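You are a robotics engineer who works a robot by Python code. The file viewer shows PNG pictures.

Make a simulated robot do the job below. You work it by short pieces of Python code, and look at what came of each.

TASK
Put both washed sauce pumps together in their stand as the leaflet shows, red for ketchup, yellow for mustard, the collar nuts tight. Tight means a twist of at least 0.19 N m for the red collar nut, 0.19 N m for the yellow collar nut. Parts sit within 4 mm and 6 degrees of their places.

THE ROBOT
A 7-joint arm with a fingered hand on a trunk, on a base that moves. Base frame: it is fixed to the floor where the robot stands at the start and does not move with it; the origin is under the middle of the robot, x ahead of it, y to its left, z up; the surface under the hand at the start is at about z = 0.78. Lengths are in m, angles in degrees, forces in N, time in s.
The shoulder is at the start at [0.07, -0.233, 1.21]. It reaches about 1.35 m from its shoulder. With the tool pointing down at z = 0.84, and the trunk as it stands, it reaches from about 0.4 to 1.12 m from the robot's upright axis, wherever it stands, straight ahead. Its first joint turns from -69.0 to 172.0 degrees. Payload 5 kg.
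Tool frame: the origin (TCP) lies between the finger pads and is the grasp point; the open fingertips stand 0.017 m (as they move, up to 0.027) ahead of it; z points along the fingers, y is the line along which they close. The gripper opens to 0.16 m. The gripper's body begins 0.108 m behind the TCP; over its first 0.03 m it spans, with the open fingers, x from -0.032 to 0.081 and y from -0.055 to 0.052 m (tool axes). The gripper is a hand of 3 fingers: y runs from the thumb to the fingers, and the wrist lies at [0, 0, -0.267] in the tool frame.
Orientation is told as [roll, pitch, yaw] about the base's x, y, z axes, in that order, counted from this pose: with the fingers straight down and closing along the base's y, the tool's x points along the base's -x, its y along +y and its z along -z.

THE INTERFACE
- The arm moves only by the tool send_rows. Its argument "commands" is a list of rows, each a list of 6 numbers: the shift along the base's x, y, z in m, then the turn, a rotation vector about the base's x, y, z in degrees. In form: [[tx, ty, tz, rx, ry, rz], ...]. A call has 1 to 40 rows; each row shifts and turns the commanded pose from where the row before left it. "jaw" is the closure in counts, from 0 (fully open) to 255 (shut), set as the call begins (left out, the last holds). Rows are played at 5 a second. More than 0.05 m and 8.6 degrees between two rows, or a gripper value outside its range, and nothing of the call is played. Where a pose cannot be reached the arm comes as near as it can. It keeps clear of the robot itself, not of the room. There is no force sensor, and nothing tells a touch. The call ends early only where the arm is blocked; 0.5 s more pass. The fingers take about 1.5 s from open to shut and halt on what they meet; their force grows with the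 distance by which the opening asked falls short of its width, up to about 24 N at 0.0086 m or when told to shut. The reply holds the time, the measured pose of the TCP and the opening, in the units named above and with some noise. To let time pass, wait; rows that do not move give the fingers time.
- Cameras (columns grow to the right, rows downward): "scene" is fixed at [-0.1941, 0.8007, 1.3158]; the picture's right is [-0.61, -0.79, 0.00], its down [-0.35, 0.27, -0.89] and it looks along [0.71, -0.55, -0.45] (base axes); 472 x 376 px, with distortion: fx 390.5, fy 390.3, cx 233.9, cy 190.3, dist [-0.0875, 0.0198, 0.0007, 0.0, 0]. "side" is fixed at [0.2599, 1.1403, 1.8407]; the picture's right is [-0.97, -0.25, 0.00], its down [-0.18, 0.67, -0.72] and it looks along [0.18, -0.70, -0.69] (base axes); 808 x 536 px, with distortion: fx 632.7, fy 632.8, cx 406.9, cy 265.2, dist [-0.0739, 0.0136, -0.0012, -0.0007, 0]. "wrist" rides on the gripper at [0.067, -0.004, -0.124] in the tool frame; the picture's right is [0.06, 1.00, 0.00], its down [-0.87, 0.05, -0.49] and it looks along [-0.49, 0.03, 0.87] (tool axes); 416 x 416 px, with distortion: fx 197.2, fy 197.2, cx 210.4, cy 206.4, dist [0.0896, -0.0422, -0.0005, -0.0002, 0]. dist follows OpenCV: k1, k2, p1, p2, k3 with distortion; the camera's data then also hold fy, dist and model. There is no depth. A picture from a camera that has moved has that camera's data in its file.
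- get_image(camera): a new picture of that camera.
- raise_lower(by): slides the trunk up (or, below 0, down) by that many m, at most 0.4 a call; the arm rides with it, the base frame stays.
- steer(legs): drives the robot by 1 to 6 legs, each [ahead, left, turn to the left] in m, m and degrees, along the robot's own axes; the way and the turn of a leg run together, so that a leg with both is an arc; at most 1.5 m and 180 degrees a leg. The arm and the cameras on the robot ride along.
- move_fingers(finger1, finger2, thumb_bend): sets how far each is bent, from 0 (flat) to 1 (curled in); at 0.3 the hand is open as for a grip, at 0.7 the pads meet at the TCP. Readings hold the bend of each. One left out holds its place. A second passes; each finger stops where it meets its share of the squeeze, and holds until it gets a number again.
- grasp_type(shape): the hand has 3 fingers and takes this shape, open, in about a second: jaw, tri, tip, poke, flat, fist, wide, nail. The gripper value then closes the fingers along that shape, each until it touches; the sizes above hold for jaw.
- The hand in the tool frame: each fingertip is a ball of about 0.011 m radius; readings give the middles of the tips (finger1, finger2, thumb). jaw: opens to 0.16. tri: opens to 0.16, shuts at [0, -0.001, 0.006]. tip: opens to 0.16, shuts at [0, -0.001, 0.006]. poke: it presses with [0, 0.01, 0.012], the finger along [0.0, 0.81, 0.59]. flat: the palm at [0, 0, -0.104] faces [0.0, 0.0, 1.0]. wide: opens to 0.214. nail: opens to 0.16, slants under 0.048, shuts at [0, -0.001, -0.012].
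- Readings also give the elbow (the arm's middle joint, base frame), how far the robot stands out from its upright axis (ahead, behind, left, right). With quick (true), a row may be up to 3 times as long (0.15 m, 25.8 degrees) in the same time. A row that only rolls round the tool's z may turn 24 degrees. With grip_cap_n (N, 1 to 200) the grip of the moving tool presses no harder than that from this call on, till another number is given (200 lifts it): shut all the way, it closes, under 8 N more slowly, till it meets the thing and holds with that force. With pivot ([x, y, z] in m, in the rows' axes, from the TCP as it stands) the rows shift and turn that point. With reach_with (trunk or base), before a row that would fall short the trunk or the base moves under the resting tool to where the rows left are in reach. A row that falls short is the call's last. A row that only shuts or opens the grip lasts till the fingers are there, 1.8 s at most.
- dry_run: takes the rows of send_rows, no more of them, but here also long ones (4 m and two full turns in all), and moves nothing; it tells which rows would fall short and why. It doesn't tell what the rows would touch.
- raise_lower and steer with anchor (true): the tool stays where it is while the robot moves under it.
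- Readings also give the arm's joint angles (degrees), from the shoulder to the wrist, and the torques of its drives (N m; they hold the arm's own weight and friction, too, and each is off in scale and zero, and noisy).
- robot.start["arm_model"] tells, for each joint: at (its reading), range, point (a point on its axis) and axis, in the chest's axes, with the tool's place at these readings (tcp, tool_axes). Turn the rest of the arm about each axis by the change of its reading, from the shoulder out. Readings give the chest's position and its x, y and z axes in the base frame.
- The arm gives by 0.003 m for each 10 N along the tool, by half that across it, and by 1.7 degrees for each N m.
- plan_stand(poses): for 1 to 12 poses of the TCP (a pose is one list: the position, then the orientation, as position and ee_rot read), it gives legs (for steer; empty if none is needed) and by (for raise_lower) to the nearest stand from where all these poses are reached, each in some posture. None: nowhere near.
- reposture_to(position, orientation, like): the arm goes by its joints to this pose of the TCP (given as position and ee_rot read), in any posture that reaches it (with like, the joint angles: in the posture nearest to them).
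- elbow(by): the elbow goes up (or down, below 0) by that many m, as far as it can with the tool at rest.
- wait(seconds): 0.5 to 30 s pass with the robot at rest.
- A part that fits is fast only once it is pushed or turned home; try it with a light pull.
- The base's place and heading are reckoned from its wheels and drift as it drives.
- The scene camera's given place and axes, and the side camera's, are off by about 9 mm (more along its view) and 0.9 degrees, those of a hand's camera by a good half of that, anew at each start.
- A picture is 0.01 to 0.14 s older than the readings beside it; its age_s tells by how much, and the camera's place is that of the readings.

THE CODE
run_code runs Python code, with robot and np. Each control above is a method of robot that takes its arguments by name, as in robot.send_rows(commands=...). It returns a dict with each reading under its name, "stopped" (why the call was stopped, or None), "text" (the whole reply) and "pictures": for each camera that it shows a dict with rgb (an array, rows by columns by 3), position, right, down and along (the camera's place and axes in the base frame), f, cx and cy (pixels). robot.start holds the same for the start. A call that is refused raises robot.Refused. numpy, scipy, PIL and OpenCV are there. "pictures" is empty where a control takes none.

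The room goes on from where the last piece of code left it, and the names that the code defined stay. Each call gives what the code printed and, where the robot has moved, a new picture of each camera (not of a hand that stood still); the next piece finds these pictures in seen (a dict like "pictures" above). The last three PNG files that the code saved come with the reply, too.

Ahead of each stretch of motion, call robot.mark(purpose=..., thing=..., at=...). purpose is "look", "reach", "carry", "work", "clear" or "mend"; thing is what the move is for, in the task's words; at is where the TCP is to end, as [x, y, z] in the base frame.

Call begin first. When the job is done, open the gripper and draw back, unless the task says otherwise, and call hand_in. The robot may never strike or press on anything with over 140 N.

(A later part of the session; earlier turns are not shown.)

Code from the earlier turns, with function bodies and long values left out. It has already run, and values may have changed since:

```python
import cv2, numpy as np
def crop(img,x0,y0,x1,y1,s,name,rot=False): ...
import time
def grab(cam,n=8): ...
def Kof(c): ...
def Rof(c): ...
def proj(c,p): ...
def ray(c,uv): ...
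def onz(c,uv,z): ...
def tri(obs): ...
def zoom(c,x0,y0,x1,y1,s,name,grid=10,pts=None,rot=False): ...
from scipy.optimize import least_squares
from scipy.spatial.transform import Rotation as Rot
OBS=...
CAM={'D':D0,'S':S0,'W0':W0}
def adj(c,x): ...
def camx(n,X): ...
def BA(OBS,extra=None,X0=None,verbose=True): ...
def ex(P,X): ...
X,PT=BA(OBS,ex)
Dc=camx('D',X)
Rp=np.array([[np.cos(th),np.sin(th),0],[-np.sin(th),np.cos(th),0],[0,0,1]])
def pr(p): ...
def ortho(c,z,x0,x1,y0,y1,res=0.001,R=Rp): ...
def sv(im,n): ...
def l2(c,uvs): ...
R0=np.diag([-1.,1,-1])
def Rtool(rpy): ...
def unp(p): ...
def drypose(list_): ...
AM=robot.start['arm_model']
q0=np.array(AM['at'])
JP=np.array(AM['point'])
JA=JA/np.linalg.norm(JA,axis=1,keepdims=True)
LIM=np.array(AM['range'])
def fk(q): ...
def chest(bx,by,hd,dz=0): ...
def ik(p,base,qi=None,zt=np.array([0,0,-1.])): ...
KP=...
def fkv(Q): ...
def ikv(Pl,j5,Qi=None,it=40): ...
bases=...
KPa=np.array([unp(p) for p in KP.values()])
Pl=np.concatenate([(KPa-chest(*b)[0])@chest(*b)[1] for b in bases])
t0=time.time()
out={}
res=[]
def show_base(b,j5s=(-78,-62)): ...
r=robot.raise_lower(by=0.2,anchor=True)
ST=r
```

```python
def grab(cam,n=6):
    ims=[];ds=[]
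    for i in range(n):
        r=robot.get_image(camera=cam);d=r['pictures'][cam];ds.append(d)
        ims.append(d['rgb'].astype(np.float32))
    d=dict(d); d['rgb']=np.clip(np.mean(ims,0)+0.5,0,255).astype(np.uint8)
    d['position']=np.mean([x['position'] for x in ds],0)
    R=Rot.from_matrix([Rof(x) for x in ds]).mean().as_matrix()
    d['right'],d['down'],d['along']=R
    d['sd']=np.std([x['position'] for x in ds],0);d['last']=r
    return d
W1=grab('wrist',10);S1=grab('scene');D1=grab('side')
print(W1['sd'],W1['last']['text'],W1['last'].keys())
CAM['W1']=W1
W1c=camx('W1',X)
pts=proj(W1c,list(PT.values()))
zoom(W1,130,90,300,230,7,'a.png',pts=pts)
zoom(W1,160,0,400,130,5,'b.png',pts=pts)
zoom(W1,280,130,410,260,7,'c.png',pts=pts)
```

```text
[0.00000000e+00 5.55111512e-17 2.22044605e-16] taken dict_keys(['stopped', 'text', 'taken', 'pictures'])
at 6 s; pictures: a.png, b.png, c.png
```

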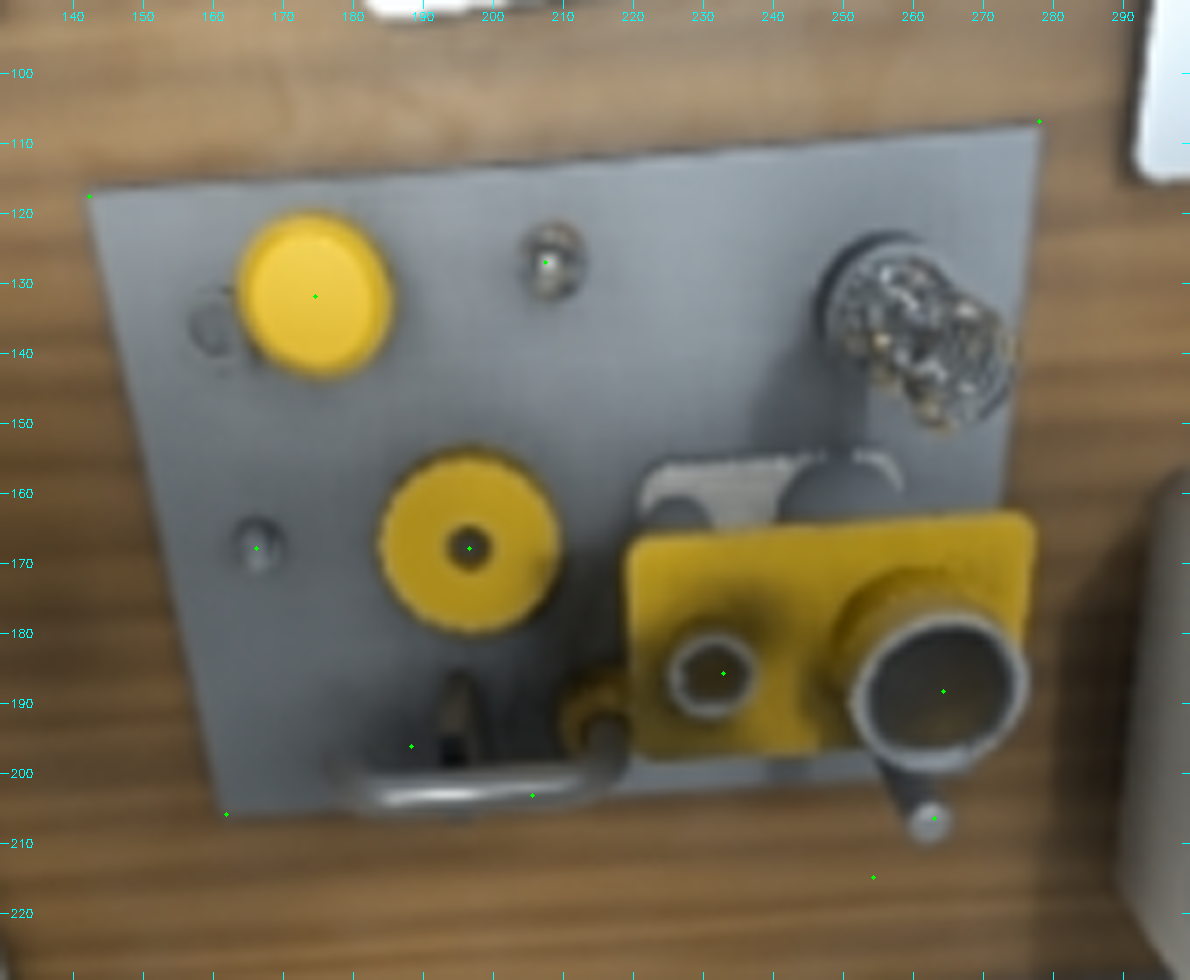

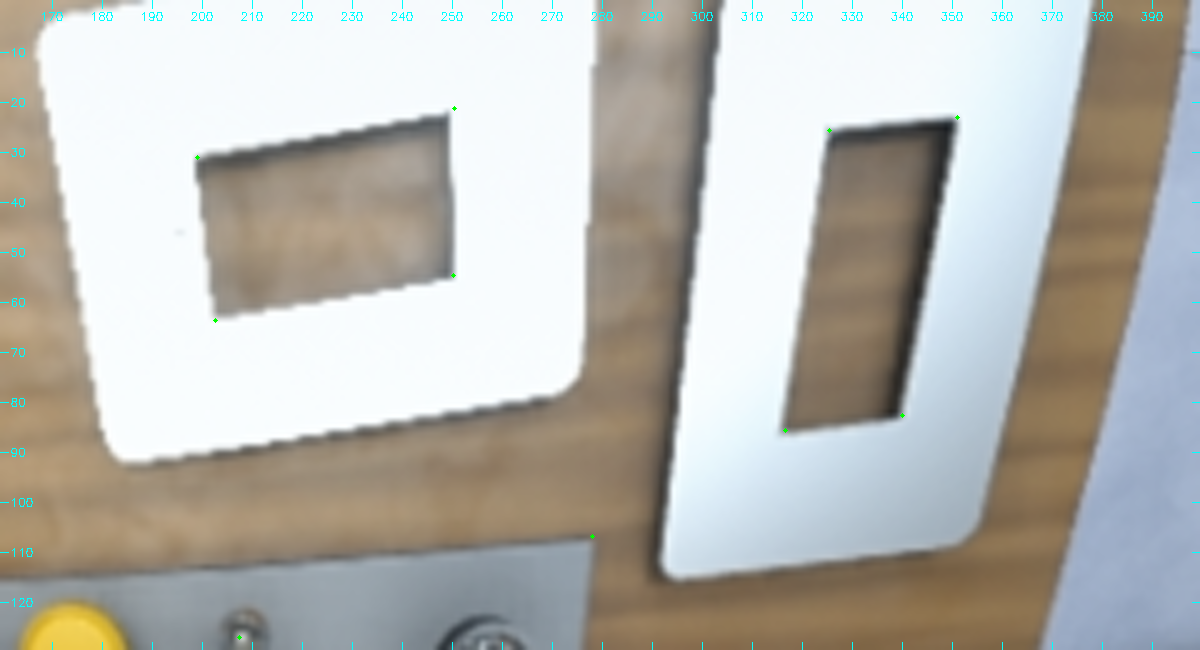

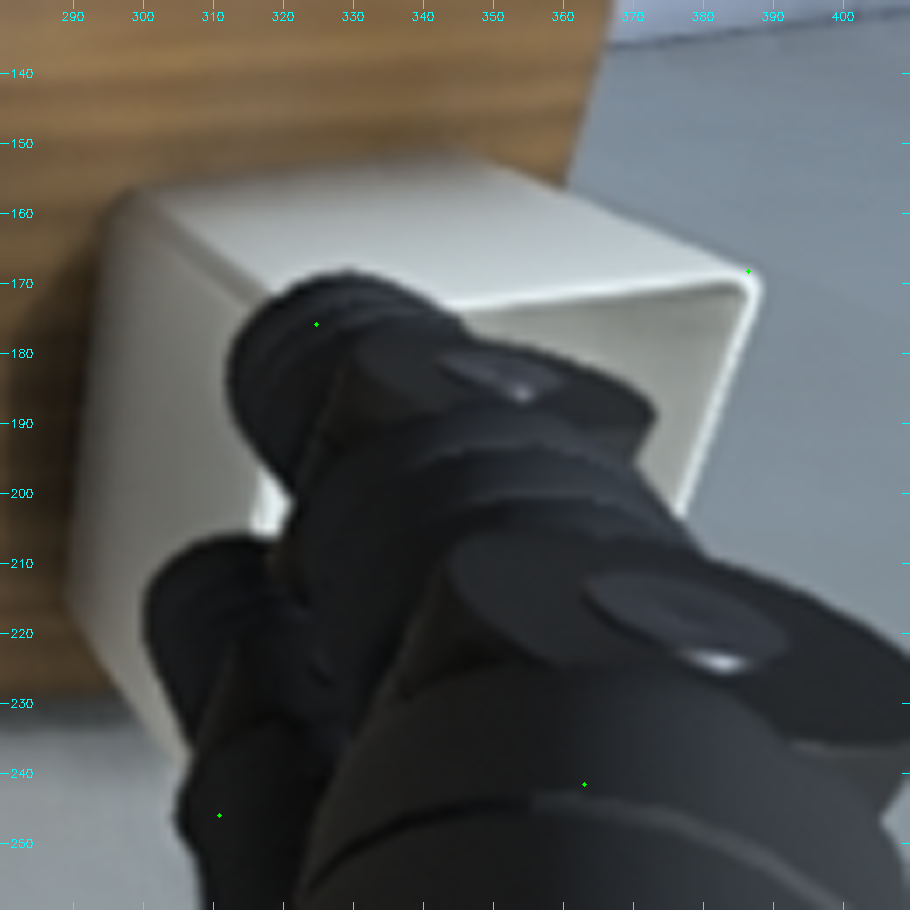

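```python
def add(n,d):
    for k,uv in d.items():
        OBS.setdefault(k,[]);OBS[k]=[o for o in OBS[k] if o[0]!=n]+[(n,uv)]
add('W1',{'ytA':(142,116.8),'ytB':(278.5,107.5),'ytC':(161,206.8),'ynut':(196.6,167.7),'yknob':(174.8,131.3),'ycyl':(263.8,188.4),'yout':(231.3,185.9),'yrod':(262.4,207.2),'ybs':(166,167.8),'ybl':(208.4,127.3),
 'l1a':(202.6,63.6),'l1b':(198.6,30.8),'l1c':(249.7,22),'l1d':(250.7,55),'l2a':(315.6,86.2),'l2b':(325,25.6),'l2c':(351.3,22.8),'l2d':(340,83)})
HE=np.zeros(6)
def camx(n,X):
    if n=='D': return adj(CAM[n],X[0:6])
    if n=='S': return adj(CAM[n],X[6:12])
    c=adj(CAM[n],X[12:18])
    if n=='W0':
        Rz=Rot.from_euler('z',X[20]).as_matrix()
        c['position']=Rz@c['position']+np.r_[X[18:20],0]
        for a in('right','down','along'): c[a]=Rz@c[a]
    return c
def BA(OBS,extra=None,verbose=True,show=None):
    names=[k for k in OBS if len(OBS[k])>1]
    P0=np.array([tri([(camx(n,X),uv) for n,uv in OBS[k]])[0] for k in names])
    bycam={}
    for i,k in enumerate(names):
        for n,uv in OBS[k]: bycam.setdefault(n,[]).append((i,uv))
    cams=[n for n in bycam if n not in('D','S')]
    sig=np.r_[[.009,.009,.012],[.012]*3,[.009,.009,.012],[.012]*3,[.004]*3,[.007]*3,.004,.004,.006]
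    sc=np.tile(np.r_[[.0004]*3,[.0015]*3],len(cams));nc=21+6*len(cams)
    def cm(n,x):
        c=camx(n,x[:21])
        if n in cams: j=21+6*cams.index(n);c=adj(c,x[j:j+6])
        return c
    def res(x):
        Pt=x[nc:].reshape(-1,3);r=[x[:21]/sig,x[21:nc]/sc]
        for n,l in bycam.items():
            r.append(((proj(cm(n,x),Pt[[i for i,_ in l]])-np.array([uv for _,uv in l]))/0.5).ravel())
        if extra: r.append(np.array(extra(dict(zip(names,Pt)),x[:21])))
        return np.concatenate(r)
    s=least_squares(res,np.r_[X,np.zeros(nc-21),P0.ravel()],loss='soft_l1',f_scale=2,x_scale=0.01,max_nfev=30)
    Pt=dict(zip(names,s.x[nc:].reshape(-1,3)))
    if verbose:
        print('cost',s.cost);print(np.round(s.x[:18].reshape(3,6)*np.r_[[1000]*3,[57.3]*3],2),s.x[18:21].round(4))
        try: print('sd HE',np.round(np.sqrt(np.diag(np.linalg.inv(s.jac.T@s.jac)))[12:18]*np.r_[[1000]*3,[57.3]*3],2))
        except Exception as e: pass
        for k in names:
            if show is None or k in show: print(k,pr(Pt[k]),*[n+str(tuple(np.round(proj(cm(n,s.x),Pt[k])[0]-uv,1).tolist())) for n,uv in OBS[k]])
    return s.x[:21],Pt
X=np.r_[X,0,0,0]
X,PT=BA(OBS,ex)
Dc=camx('D',X);Sc=camx('S',X);W1c=camx('W1',X)
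sv(ortho(W1c,PT['l1a'][2],0.42,0.62,0.16,0.5,0.0003),'a.png')
sv(ortho(Dc,PT['l1a'][2],0.42,0.62,0.16,0.5,0.0003),'b.png')
sv(np.hstack([ortho(c,0.887,0.66,0.85,0.37,0.51,0.0003) for c in (Dc,Sc,W1c)]),'c.png')
```

```text
cost 19.50099160254406
[[ 2.19 -6.13  0.57  0.04 -0.05  0.26]
 [ 3.35  4.31 -5.29  0.22  0.5  -0.5 ]
 [ 0.73  1.03  0.92 -0.12  0.01 -0.32]] [-0.0008  0.0014 -0.0025]
sd HE [3.73 3.65 3.69 0.3  0.25 0.26]
ytA [0.571  0.1048 0.7823] D(-0.1, 0.3) S(0.0, -0.5) W0(-0.1, -0.4) W1(0.1, 0.3)
ytB [0.5824 0.3526 0.7824] D(-0.2, 0.2) S(-0.1, -0.0) W1(-0.2, -0.2)
ytC [0.7583 0.0952 0.7824] D(0.2, -0.0) S(0.1, -0.1) W0(-0.1, 0.6) W1(0.3, -0.6)
rtA [ 0.5644 -0.2688  0.7823] D(-0.1, 0.1) S(-0.4, -0.5) W0(-0.1, -0.2)
rtB [ 0.3206 -0.3164  0.7824] D(0.0, -0.1) S(-0.0, 0.1)
rtC [ 0.5986 -0.4526  0.7824] D(-0.2, 0.6) W0(-0.2, 0.0)
st1 [0.5242 0.0908 0.8317] D(-0.1, 0.1) S(0.1, -0.0)
st2 [0.3576 0.0881 0.8317] D(0.1, 0.2) S(0.0, -0.4)
st3 [ 0.3571 -0.1387  0.8317] D(0.0, -0.1) S(-0.1, 0.2)
st4 [ 0.5233 -0.1396  0.8317] D(0.5, -0.1) S(-0.1, 0.0) W0(0.0, 0.1)
lf1 [0.6529 0.0042 0.7834] D(-0.1, -0.2) S(-0.0, 0.2) W0(0.0, -0.0)
lf2 [ 0.6519 -0.4171  0.7814] D(-0.2, 0.0) S(0.1, -0.1) W0(0.0, -0.1)
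l1a [0.5057 0.2255 0.7885] D(0.1, 0.1) S(-0.1, -0.3) W1(-0.0, 0.0)
l1b [0.4665 0.2248 0.7886] D(-0.3, 0.2) S(0.6, 0.0) W1(0.1, 0.0)
l1c [0.465  0.3013 0.7885] D(-0.6, -0.3) S(0.3, 0.3) W1(0.2, -0.1)
l1d [0.5034 0.302  0.7885] D(0.3, -0.2) S(-0.9, 0.1) W1(-0.2, -0.1)
l2a [0.5584 0.4108 0.7884] D(0.1, -0.4) S(-0.0, -0.2) W1(0.3, 0.0)
l2b [0.4819 0.4123 0.7886] D(0.0, 0.1) S(0.3, 0.0) W1(0.1, 0.1)
l2c [0.4827 0.4504 0.7887] D(0.0, 0.3) S(0.3, 0.3) W1(-0.1, 0.2)
l2d [0.5587 0.4491 0.7885] D(0.3, 0.1) S(-0.4, -0.3) W1(-0.2, -0.0)
ycyl [0.6747 0.2981 0.9186] D(0.1, 0.0) S(0.0, -0.1) W1(0.0, 0.1)
yout [0.6727 0.2523 0.9015] D(-0.1, -0.4) S(0.1, 0.4) W1(0.2, 0.0)
yrod [0.7303 0.3066 0.8779] D(-0.2, -0.1) S(0.0, -0.0) W1(0.0, -0.2)
ynut [0.6696 0.1919 0.8018] S(0.2, 0.2) W0(0.1, 0.1) W1(-0.1, 0.1)
yknob [0.5966 0.1648 0.8152] D(0.2, 0.2) S(0.0, 0.0) W0(0.1, 0.0) W1(-0.2, 0.2)
ybs [0.6655 0.1293 0.7942] D(0.1, -0.0) S(-0.2, 0.0) W0(-0.0, -0.0) W1(-0.1, 0.1)
ybl [0.5983 0.2236 0.7942] D(-0.1, 0.2) S(-0.5, -0.2) W1(-0.3, -0.3)
rcyl [ 0.5332 -0.3695  0.9187] D(-0.0, -0.1) S(0.0, 0.2)
rout [ 0.4883 -0.3813  0.9021] D(0.0, -0.0) S(-0.0, 0.0)
rnut [ 0.4258 -0.3899  0.8018] D(0.0, -0.1) S(-0.0, 0.1)
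rknob [ 0.4309 -0.3298  0.8121] D(-0.1, 0.1) S(0.1, -0.1)
rbl [ 0.4946 -0.3038  0.7982] D(0.0, -0.4) S(0.6, -0.0) W0(0.3, 0.1)
rbs [ 0.3664 -0.4033  0.7874] D(0.1, -0.1) S(-0.1, 0.1)
rq [ 0.3638 -0.4797  0.7889] D(0.0, -0.0) S(-0.0, 0.0)
rring [ 0.3551 -0.3414  0.7864] D(0.0, -0.0) S(-0.0, 0.0)
j1a [0.8238 0.3964 0.8873] D(-0.0, 0.1) S(0.1, -0.1)
j1b [0.6788 0.3975 0.8891] D(-0.0, 0.0) S(0.0, -0.0)
j1c [0.6797 0.4895 0.8845] D(0.1, -0.3) S(-0.3, 0.3)
j1d [0.8243 0.4911 0.8852] D(-0.0, 0.1) S(0.1, -0.1)
j2b [ 0.6229 -0.5414  0.8869] D(-0.1, 0.1) S(0.1, -0.1)
j2c [ 0.6232 -0.4443  0.8882] D(0.1, -0.2) S(-0.2, 0.2)
at 6 s; pictures: a.png, b.png, c.png
```

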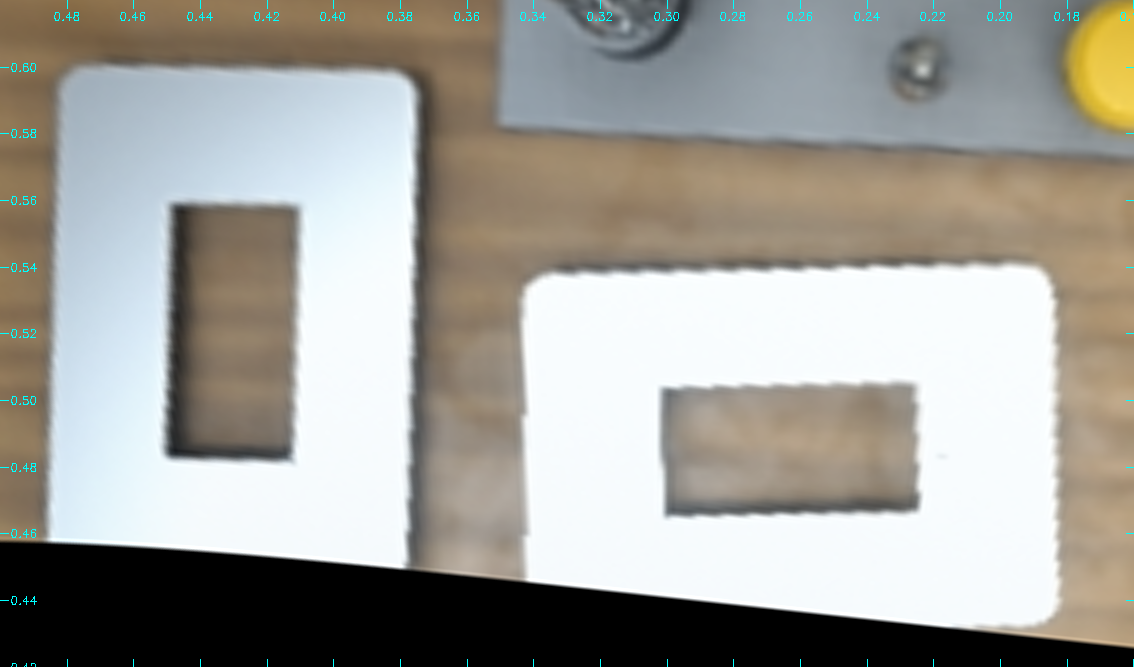

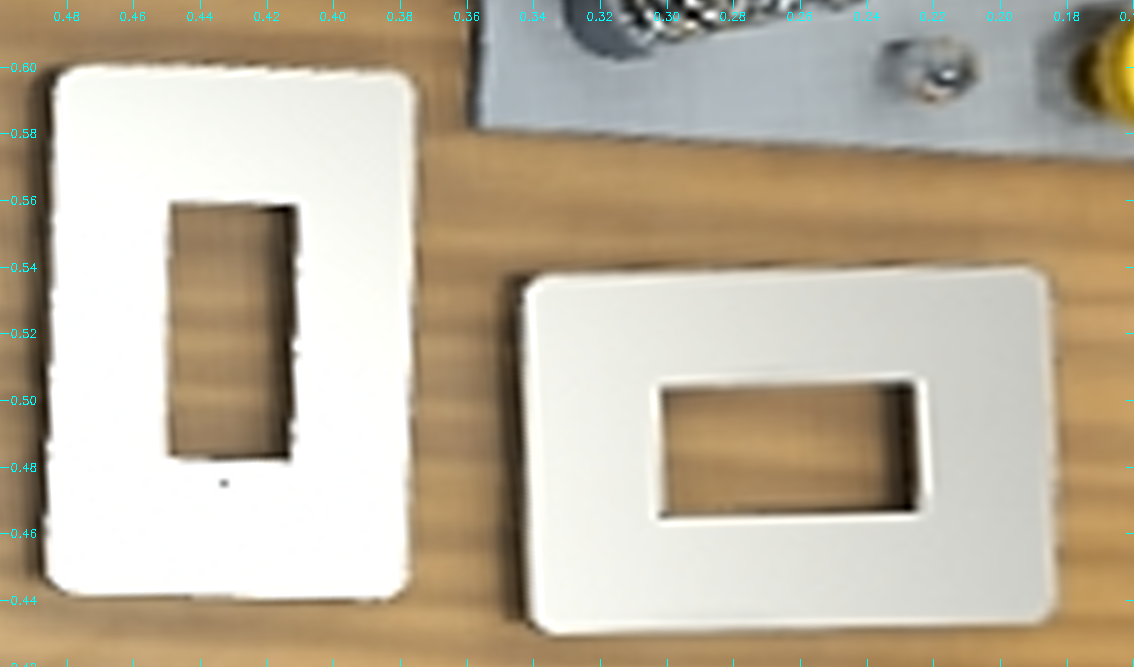

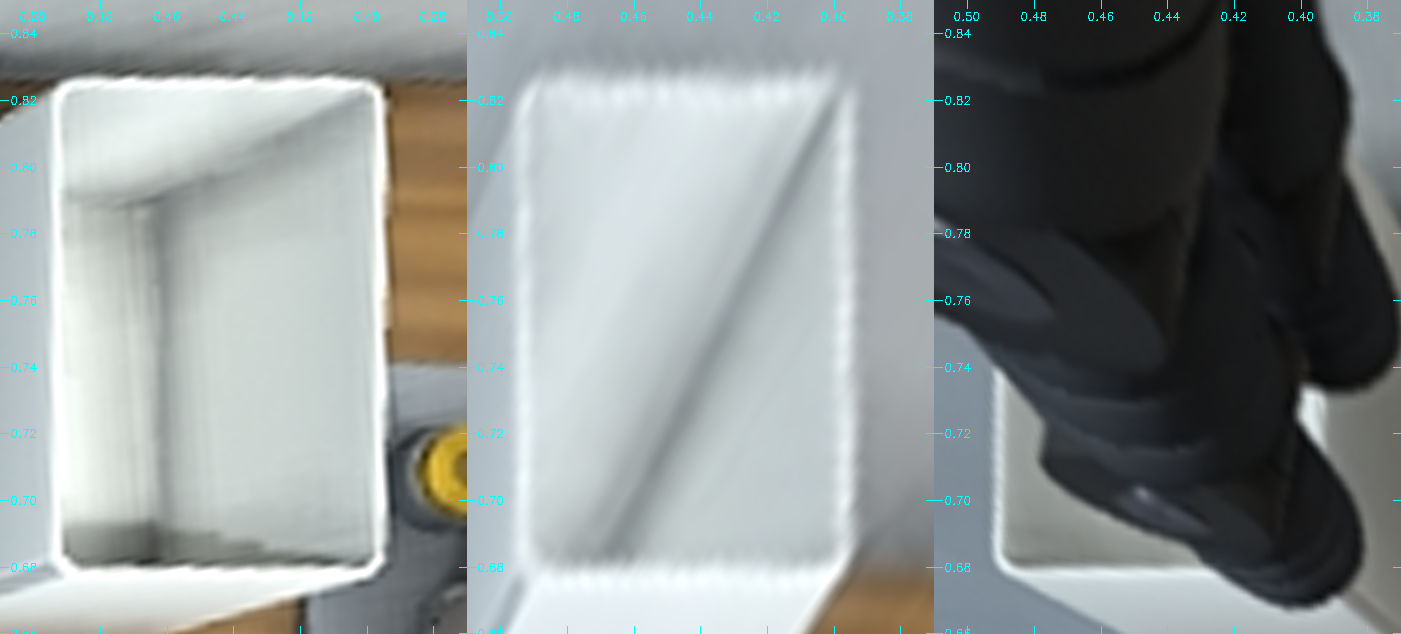

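```python
def toolpose(c):
    # tool pose from the nominal wrist camera pose
    R=Rof(c).T@RCT.T
    return np.array(c['position'])-R@PCT,R
Rt0=Rtool(robot.start['ee_rot']);RCT=Rt0.T@Rof(robot.start['pictures']['wrist']).T;PCT=Rt0.T@(np.array(robot.start['pictures']['wrist']['position'])-np.array(robot.start['position']))
print(RCT.T,PCT)
Rt1=Rtool(ST['ee_rot']);print((Rt1.T@Rof(W1).T).T,Rt1.T@(W1['position']-np.array(ST['position'])))
def sph(c,p,r,n=40):
    o=np.array(c['position']);d=p-o;L=np.linalg.norm(d);d=d/L
    a=np.cross(d,[0.3,0.1,1]);a/=np.linalg.norm(a);b=np.cross(d,a);t=np.linspace(0,2*np.pi,n,endpoint=False)
    return proj(c,p-d*r*r/L+r*np.sqrt(1-r*r/L/L)*(np.outer(np.cos(t),a)+np.outer(np.sin(t),b)))
p,R=toolpose(W1)
tips=np.array([[0.015,0.0905,0.0063],[-0.015,0.0905,0.0063],[0,-0.0917,0.0048]])@R.T+p
br=lambda c:(255*(c['rgb']/255.)**0.5).astype(np.uint8)
pw=np.vstack([sph(W1c,t,0.011) for t in tips])
sv(np.hstack([zoom(br(W1),15,160,105,250,7,None,pts=pw),zoom(br(W1),285,160,375,250,7,None,pts=pw)]),'a.png')
zoom(br(S1),145,80,245,145,10,'b.png',pts=np.vstack([sph(Sc,t,0.011,16) for t in tips]))
zoom(br(D1),320,200,400,305,9,'c.png',pts=np.vstack([sph(Dc,t,0.011,16) for t in tips]))
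```

```text
[[ 0.06156059  0.99810896 -0.00139256]
 [-0.86853482  0.0528827  -0.49281663]
 [-0.49177506  0.03144439  0.87014302]] [ 0.06782389 -0.00428201 -0.12388181]
[[ 6.26640781e-02  9.98034549e-01  5.01588553e-04]
 [-8.69243921e-01  5.48245715e-02 -4.91334175e-01]
 [-4.90395982e-01  3.03530003e-02  8.70970996e-01]] [ 0.06809023 -0.0032966  -0.12519362]
at 6 s; pictures: a.png, b.png, c.png
```

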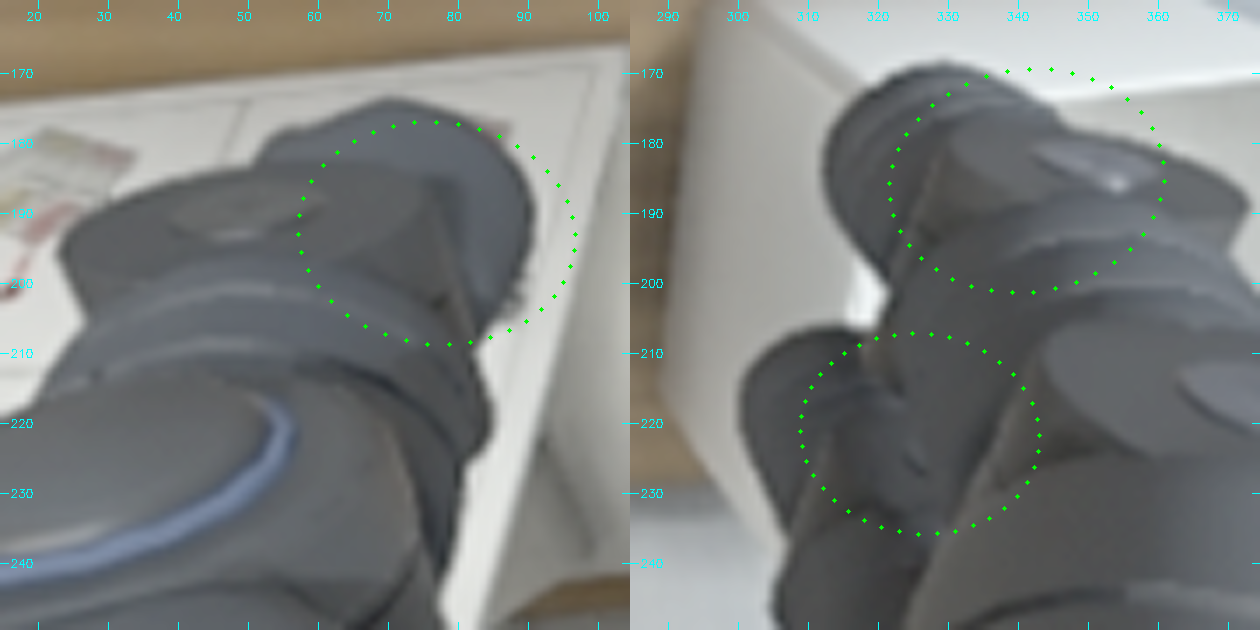

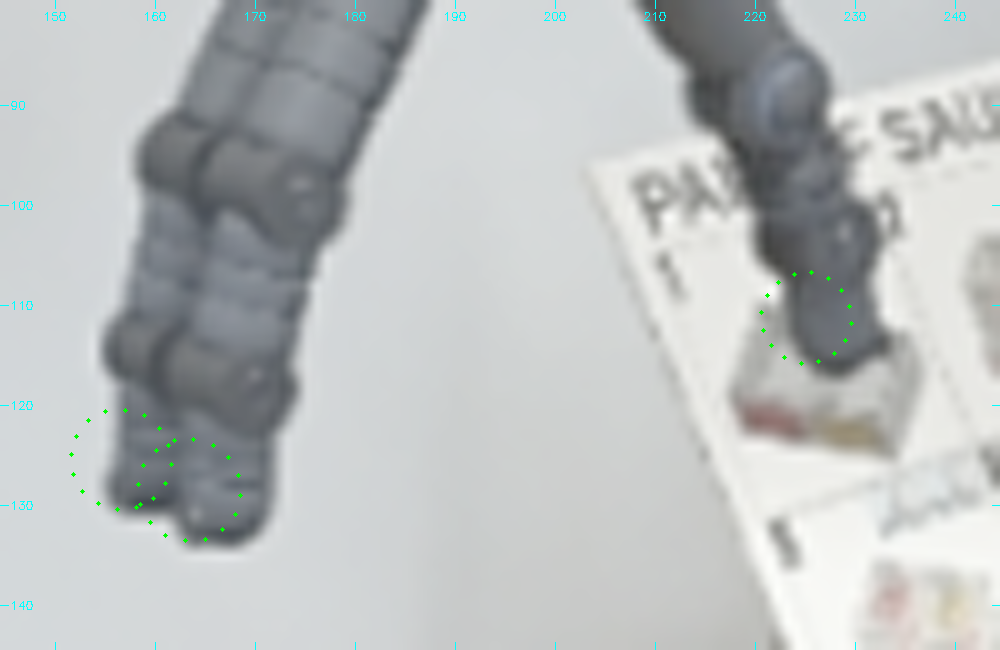

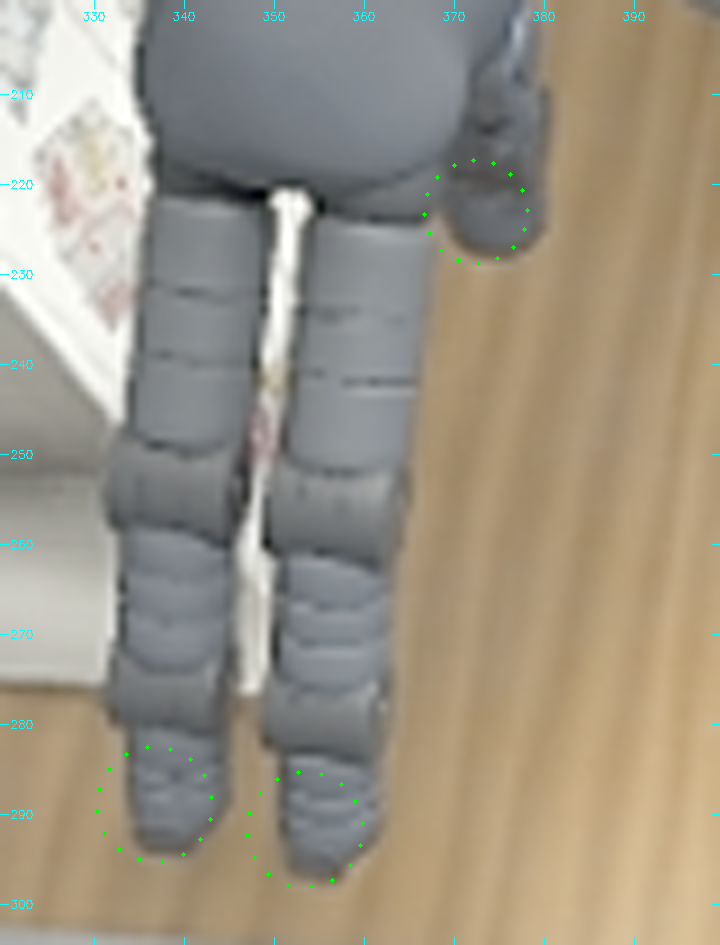

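```python
rr=[robot.wait(seconds=0.5) for i in range(3)]
for r in rr: print(r['position'],r['ee_rot'],r['joint torques'],r['fingertips'])
w=robot.get_image(camera='wrist')['pictures']['wrist'];print(w['position'],W1['position'],w['along'],W1['along'])
TIP0=np.array([[0.015,0.0905,0.0063],[-0.015,0.0905,0.0063],[0,-0.0917,0.0048]])
EDG={2:[(70.2,173.6),(78.8,175.6),(86.6,180.9),(90.6,190.2),(88.8,198)],0:[(328.8,168.4),(320.2,170.9),(314.5,176.4),(312.1,183.8),(314.5,192.4)],1:[(313.1,205.6),(304.5,208.4),(300.2,218.1),(303,227.4)]}
FIX=[]  # (camera, world point, uv)
p,R=toolpose(W1);tips=TIP0@R.T+p
for n,l in (('S',[(166.7,129.2),(160.3,126),(228,112.5)]),('D',[(355.9,291.5),(339.2,288.6),(374.3,222.6)])):
    for t,uv in zip(tips,l): FIX.append((n,t,uv))
tipsW1=tips.copy()
def ex(P,X):
    r=[]
    for g in (['ytA','ytB','ytC','rtA','rtB','rtC'],['st1','st2','st3','st4'],['l1a','l1b','l1c','l1d','l2a','l2b','l2c','l2d'],['ycyl','rcyl'],['ynut','rnut']):
        z=np.array([P[k][2] for k in g if k in P]);r+=list((z-z.mean())/0.0004)
    cs={n:camx(n,X) for n in('S','D','W1')}
    for n,t,uv in FIX: r+=list((proj(cs[n],t)[0]-uv)/0.6)
    c=cs['W1']
    for i,l in EDG.items():
        d=ray(c,l);v=tipsW1[i]-c['position'];r+=list((np.linalg.norm(np.cross(d,v),axis=1)-0.011)/0.0015)
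    return r
X,PT=BA(OBS,ex,show=['ytA','st1','st3','l1a','l2a','j1a','j1b','j1c','j1d','ycyl'])
print(np.round(ex(PT,X)[22:],1))
Dc=camx('D',X);Sc=camx('S',X);W1c=camx('W1',X)
```

```text
[0.5555, 0.3419, 1.0622] [0.2, 0.1, 2.0] [49.84, 1.74, 18.97, 0.5, 0.47, 0.96, 0.74] [[0.0149, 0.09, 0.0059], [-0.0154, 0.0901, 0.0065], [0.0002, -0.0917, 0.0048]]
[0.5542, 0.341, 1.0618] [0.2, 0.1, 2.0] [50.05, 1.0, 18.8, 0.75, 0.43, 0.93, 0.83] [[0.0149, 0.09, 0.0059], [-0.0154, 0.0901, 0.0065], [0.0002, -0.0917, 0.0048]]
[0.5542, 0.3411, 1.0618] [0.2, 0.1, 2.0] [49.78, 1.26, 19.07, 1.19, 0.52, 0.96, 0.79] [[0.0149, 0.09, 0.0059], [-0.0154, 0.0901, 0.0065], [0.0002, -0.0917, 0.0048]]
[0.4877 0.3355 1.1859] [0.4878 0.3358 1.187 ] [ 0.4875  0.0495 -0.8717] [ 0.48741209  0.05043423 -0.87171431]
cost 24.28921901211511
[[ 0.05 -7.2  -4.92  0.13  0.02  0.36]
 [-1.77  2.12 -6.45  0.22  0.58 -0.41]
 [ 5.72  2.58 -1.37  0.15 -0.16 -0.27]] [-0.0003  0.0025 -0.0027]
sd HE [0.99 0.91 0.99 0.25 0.23 0.19]
ytA [0.5745 0.1107 0.786 ] D(-0.1, 0.3) S(0.1, -0.5) W0(-0.1, -0.4) W1(-0.0, 0.4)
st1 [0.5277 0.0968 0.8356] D(-0.1, 0.1) S(0.1, -0.1)
st3 [ 0.3613 -0.1325  0.8356] D(-0.0, -0.1) S(-0.0, 0.2)
l1a [0.5089 0.2311 0.7923] D(0.1, 0.1) S(-0.0, -0.3) W1(-0.0, -0.0)
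l2a [0.5611 0.4162 0.7921] D(0.1, -0.3) S(-0.1, -0.2) W1(0.3, 0.0)
ycyl [0.6773 0.3038 0.9221] D(0.3, 0.2) S(0.1, -0.1) W1(0.0, 0.3)
j1a [0.8268 0.4018 0.8902] D(-0.0, 0.1) S(0.1, -0.1)
j1b [0.6817 0.4028 0.8923] D(-0.0, 0.1) S(0.1, -0.1)
j1c [0.6824 0.4947 0.8877] D(0.0, -0.3) S(-0.2, 0.3)
j1d [0.8272 0.4964 0.888 ] D(-0.0, 0.1) S(0.1, -0.1)
[-0.3  0.4 -1.1  0.6 -0.2 -0.4 -0.4 -0.8 -0.3 -0.6  0.3  0.2  0.2  0.1
  0.1  0.   0.2 -0.5 -0.1 -0.1 -0.   0.2 -0.5  0.1  0.   0.6]
at 8 s; pictures: scene, wrist, side
```

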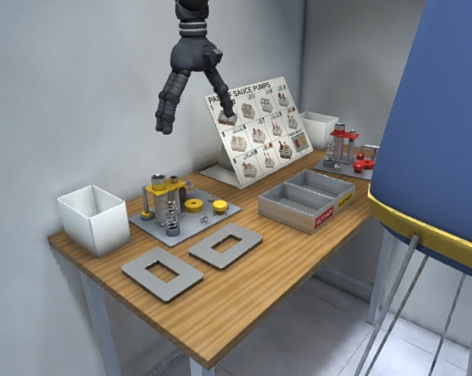

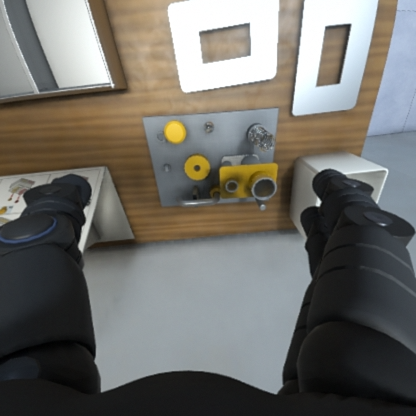

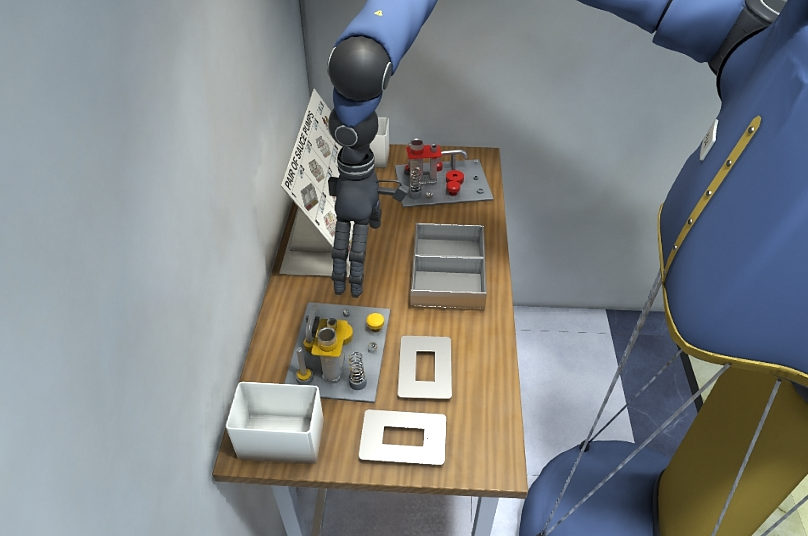

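```python
L=[]
for i in range(6):
    r=robot.wait(seconds=0.5);w=robot.get_image(camera='wrist')['pictures']['wrist'];L.append((r,w))
    g=lambda c:cv2.cvtColor(c['rgb'],cv2.COLOR_RGB2GRAY)[20:160,100:300].astype(np.float32)
    print(r['position'],r['ee_rot'],w['position'],w['along'],w['right'],np.round(cv2.phaseCorrelate(g(W1),g(w),cv2.createHanningWindow((200,140),cv2.CV_32F))[0],2),r['joint angles'])
```

```text
[0.5542, 0.3411, 1.0618] [0.2, 0.1, 2.0] [0.4877 0.3355 1.1859] [ 0.4874  0.0494 -0.8718] [-0.0983  0.9951  0.0014] [0.02 0.1 ] [104.0, 18.1, -106.5, 106.7, -74.7, 9.2, 87.9]
[0.5542, 0.3411, 1.0619] [0.2, 0.1, 2.0] [0.4877 0.3355 1.1859] [ 0.4875  0.0494 -0.8717] [-0.0983  0.9951  0.0014] [0.03 0.04] [104.0, 18.1, -106.5, 106.7, -74.7, 9.2, 87.9]
[0.5542, 0.3411, 1.0619] [0.2, 0.1, 2.0] [0.4877 0.3355 1.1859] [ 0.4874  0.0495 -0.8718] [-0.0983  0.9951  0.0015] [0.05 0.06] [104.0, 18.1, -106.5, 106.7, -74.7, 9.2, 87.9]
[0.5542, 0.3411, 1.0619] [0.2, 0.1, 2.0] [0.4877 0.3355 1.186 ] [ 0.4875  0.0495 -0.8717] [-0.0983  0.9951  0.0015] [0.02 0.06] [104.0, 18.1, -106.5, 106.7, -74.7, 9.2, 87.9]
[0.5542, 0.3411, 1.0619] [0.2, 0.1, 2.0] [0.4877 0.3355 1.186 ] [ 0.4875  0.0494 -0.8717] [-0.0983  0.9951  0.0014] [0.04 0.06] [104.0, 18.1, -106.5, 106.7, -74.7, 9.2, 87.9]
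[0.5542, 0.3411, 1.0619] [0.2, 0.1, 2.0] [0.4877 0.3355 1.186 ] [ 0.4874  0.0494 -0.8718] [-0.0983  0.9951  0.0014] [0.08 0.05] [104.0, 18.1, -106.5, 106.7, -74.7, 9.2, 87.9]
at 11 s; pictures: scene, wrist, side
```

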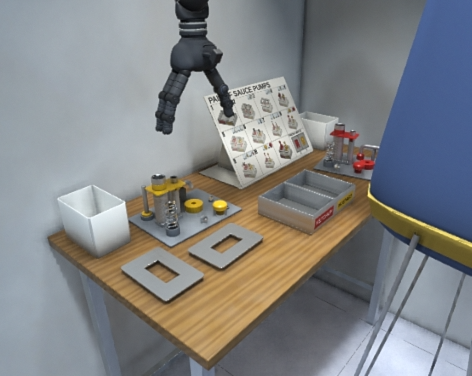

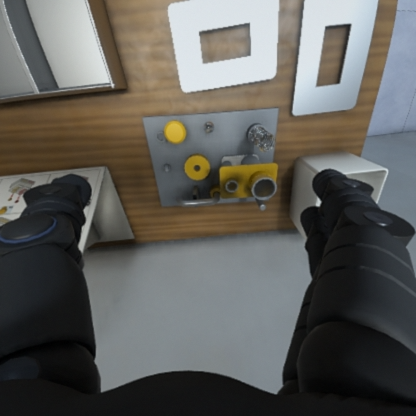

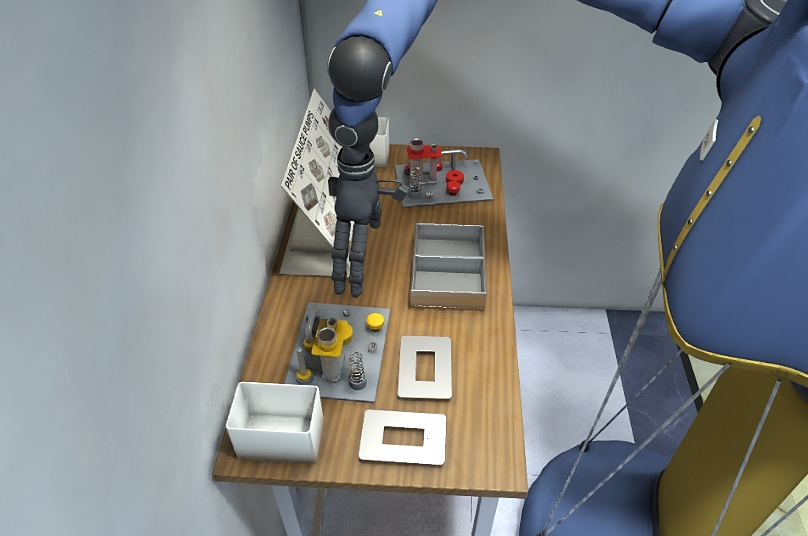

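```python
TH=11.6
def Rw(yaw,roll=0,pitch=0):   # orientation given in the table frame
    return Rp.T@Rot.from_euler('xyz',[roll,pitch,yaw],degrees=True).as_matrix()@R0
CMD={'p':np.array([0.5548,0.3415,1.0620]),'R':Rtool([0.15,0.1,2.0]),'yaw':2.0-TH}
LOG=[]
def jw(w): return int(round(np.clip(255*(1-w/0.16),0,255)))
def mkpath(wps,v=0.04,w=8.0,blend=0.04,ease=True):
    # wps: [x',y',z,yaw'(,roll,pitch)] ; returns list of poses
    cur=np.r_[CMD['p']@Rp.T,CMD['yaw'],CMD.get('rp',(0,0))]
    Wp=[cur]+[np.r_[a,[0,0]][:6].astype(float) for a in wps]
    sc=np.r_[[1/v]*3,[1/w]*3]
    ln=lambda d:max(np.linalg.norm(d[...,:3])/v,np.linalg.norm(d[...,3:])/w)
    dense=[Wp[0]]
    for i in range(1,len(Wp)-1):
        a,b,c=Wp[i-1],Wp[i],Wp[i+1]
        l1=np.linalg.norm((b-a)[:3]);l2=np.linalg.norm((c-b)[:3])
        p1=b+(a-b)*min(0.45,blend/max(l1,1e-6));p2=b+(c-b)*min(0.45,blend/max(l2,1e-6))
        for t in np.linspace(0,1,12): dense.append((1-t)**2*p1+2*t*(1-t)*b+t*t*p2)
    dense.append(Wp[-1]);dense=np.array(dense)
    s=np.r_[0,np.cumsum([ln(d) for d in np.diff(dense,axis=0)])];Lr=s[-1]
    if Lr<1e-9: return [Wp[-1]]
    if ease and Lr>1.2:
        n=int(np.ceil(Lr+1.5))
        while True:
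            wt=np.minimum(1,np.minimum((np.arange(n)+.8)/2,(n-np.arange(n)-.4)/2.2))
            if wt.sum()>=Lr: break
            n+=1
    else:
        n=int(np.ceil(Lr-1e-6));wt=np.ones(max(n,1))
    u=np.cumsum(wt)/wt.sum()*Lr
    return list(np.array([np.interp(u,s,dense[:,k]) for k in range(6)]).T)
def rows_of(path):
    p=CMD['p'].copy();R=CMD['R'].copy();rows=[]
    for a in path:
        q=unp(a[:3]);R2=Rw(a[3],a[4],a[5])
        rows.append([float(x) for x in (*(q-p),*Rot.from_matrix(R2@R.T).as_rotvec(degrees=True))]);p=q;R=R2
    return rows
def state(r,tag=''):
    global ST
    ST=r;pm=np.array(r['position']);Rm=Rtool(r['ee_rot'])
    e=(pm-CMD['p'])@Rp.T*1000;er=Rp@Rot.from_matrix(Rm@CMD['R'].T).as_rotvec(degrees=True)
    LOG.append((CMD['p'].copy(),e,er))
    print(f"{tag} t={r['t']} pos'={pr(pm)} yaw'={CMD['yaw']:.1f} err={e.round(1)} rot={er.round(2)} w={r['grip_width']} q={r['joint angles']} elb'={pr(r['elbow']).round(2)} tq={r['joint torques']}",'STOP:'+str(r['stopped']) if r['stopped'] else '')
def play(path,tag='',check=True,**kw):
    for i in range(0,len(path),40):
        pp=path[i:i+40];rows=rows_of(pp)
        if check and any(np.abs(x).max()>0 for x in rows):
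            d=robot.dry_run(commands=rows)
            if 'would fall short: row' in d['text']: print(d['text']);raise RuntimeError('reach')
        r=robot.send_rows(commands=rows,**kw)
        a=pp[-1];CMD.update(p=unp(a[:3]),R=Rw(a[3],a[4],a[5]),yaw=a[3],rp=tuple(a[4:6]))
        state(r,tag)
        if r['stopped']: print(r['text']);raise RuntimeError('stopped')
    return r
def go(wps,v=0.04,w=8.0,blend=0.04,ease=True,tag='',**kw):
    return play(mkpath(wps,v,w,blend,ease),tag,**kw)
def grip(jaw,n=1,**kw):
    r=robot.send_rows(commands=[[0.]*6]*n,jaw=int(jaw),**kw);state(r,'grip');print('   tips',r['fingertips'],r['bend']);return r
def mark(purpose,thing,at): robot.mark(purpose=purpose,thing=thing,at=[round(float(a),4) for a in unp(at[:3])])
def here(): return np.r_[CMD['p']@Rp.T,CMD['yaw']]
NW=[1]
def look(n=5,fixed=False):
    NW[0]+=1;name='W%d'%NW[0];c=grab('wrist',n)
    # blend the picture's own pose with the reading and the commanded pose
    pc,Rc=toolpose(c);pm=np.array(ST['position']);Rm=Rtool(ST['ee_rot'])
    pb=(pc+pm)/2;Rb=Rot.from_matrix([Rc,Rm]).mean().as_matrix()
    c['raw']=(pc,Rc);c['tool']=(pb,Rb);c['cmd']=(CMD['p'].copy(),CMD['R'].copy());c['tips']=np.array(ST['fingertips'])
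    c['position']=pb+Rb@PCT;c['right'],c['down'],c['along']=(Rb@RCT).T
    CAM[name]=c;print(name,'cam-reading',((pc-pm)@Rp.T*1000).round(1))
    return camx(name,X)
# better nominal mount from several readings
PCT=np.mean([Rtool(r['ee_rot']).T@(w['position']-np.array(r['position'])) for r,w in L[:1]]+[PCT,Rt1.T@(W1['position']-np.array(ST['position'])),np.array([0.067,-0.004,-0.124])],0);print(PCT)
PCT=np.clip(PCT,np.array([0.067,-0.004,-0.124])-0.0004,np.array([0.067,-0.004,-0.124])+0.0004)
RCT=Rot.from_matrix([RCT,Rt1.T@Rof(W1).T,Rtool(L[0][0]['ee_rot']).T@Rof(L[0][1]).T]).mean().as_matrix()
mark('reach','left jar',[0.7548,0.449,0.878])
r=go([[0.74,0.449,1.0,0],[0.7548,0.449,0.935,0]],jaw=jw(0.135));print(r['text'])
W=look()
zoom(W,0,0,416,416,3,'a.png',grid=20)
sv(ortho(W,0.890,0.66,0.85,0.37,0.53,0.0002),'b.png')
```

```text
[ 0.06744639 -0.00360539 -0.1242674 ]
 t=13.7 pos'=[0.7521 0.4508 0.9369] yaw'=0.0 err=[-2.7  1.8  1.9] rot=[-0.2 -0.2  0.1] w=0.1333 q=[96.8, -12.1, -117.6, 66.7, -65.6, 16.7, 71.1] elb'=[0.51 0.13 1.46] tq=[53.09, 3.38, 15.6, -1.93, 0.36, 1.01, 0.83] 
t: 13.7
position: [0.6461, 0.5928, 0.9369]
ee_rot: [-0.2, -0.2, 11.7]
grip_width: 0.1333
shape: jaw
bend: [0.36, 0.36, 0.37]
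fingertips: [[0.015, 0.0783, 0.0054], [-0.0151, 0.0782, 0.0053], [-0.0004, -0.0786, 0.0055]]
joint angles: [96.8, -12.1, -117.6, 66.7, -65.6, 16.7, 71.1]
joint torques: [53.09, 3.38, 15.6, -1.93, 0.36, 1.01, 0.83]
elbow: [0.4764, 0.2265, 1.4555]
joints allow a turn about the tool's z of: [110.0, -260.0]
trunk travel left (down, up): [-0.8, 0.14]
robot x, y, heading: [-0.1385, 0.2903, 2.3]
stands out: [0.845, 0.28, 0.377, 0.316]
chest position: [-0.1276, 0.2875, 1.4097]
chest axes: [[0.9993, 0.0359, -0.0053], [-0.0359, 0.9994, 0.0003], [0.0053, -0.0001, 1.0]]
W2 cam-reading [0.8 0.1 1.2]
at 14 s; pictures: scene, wrist, side, a.png, b.png
```

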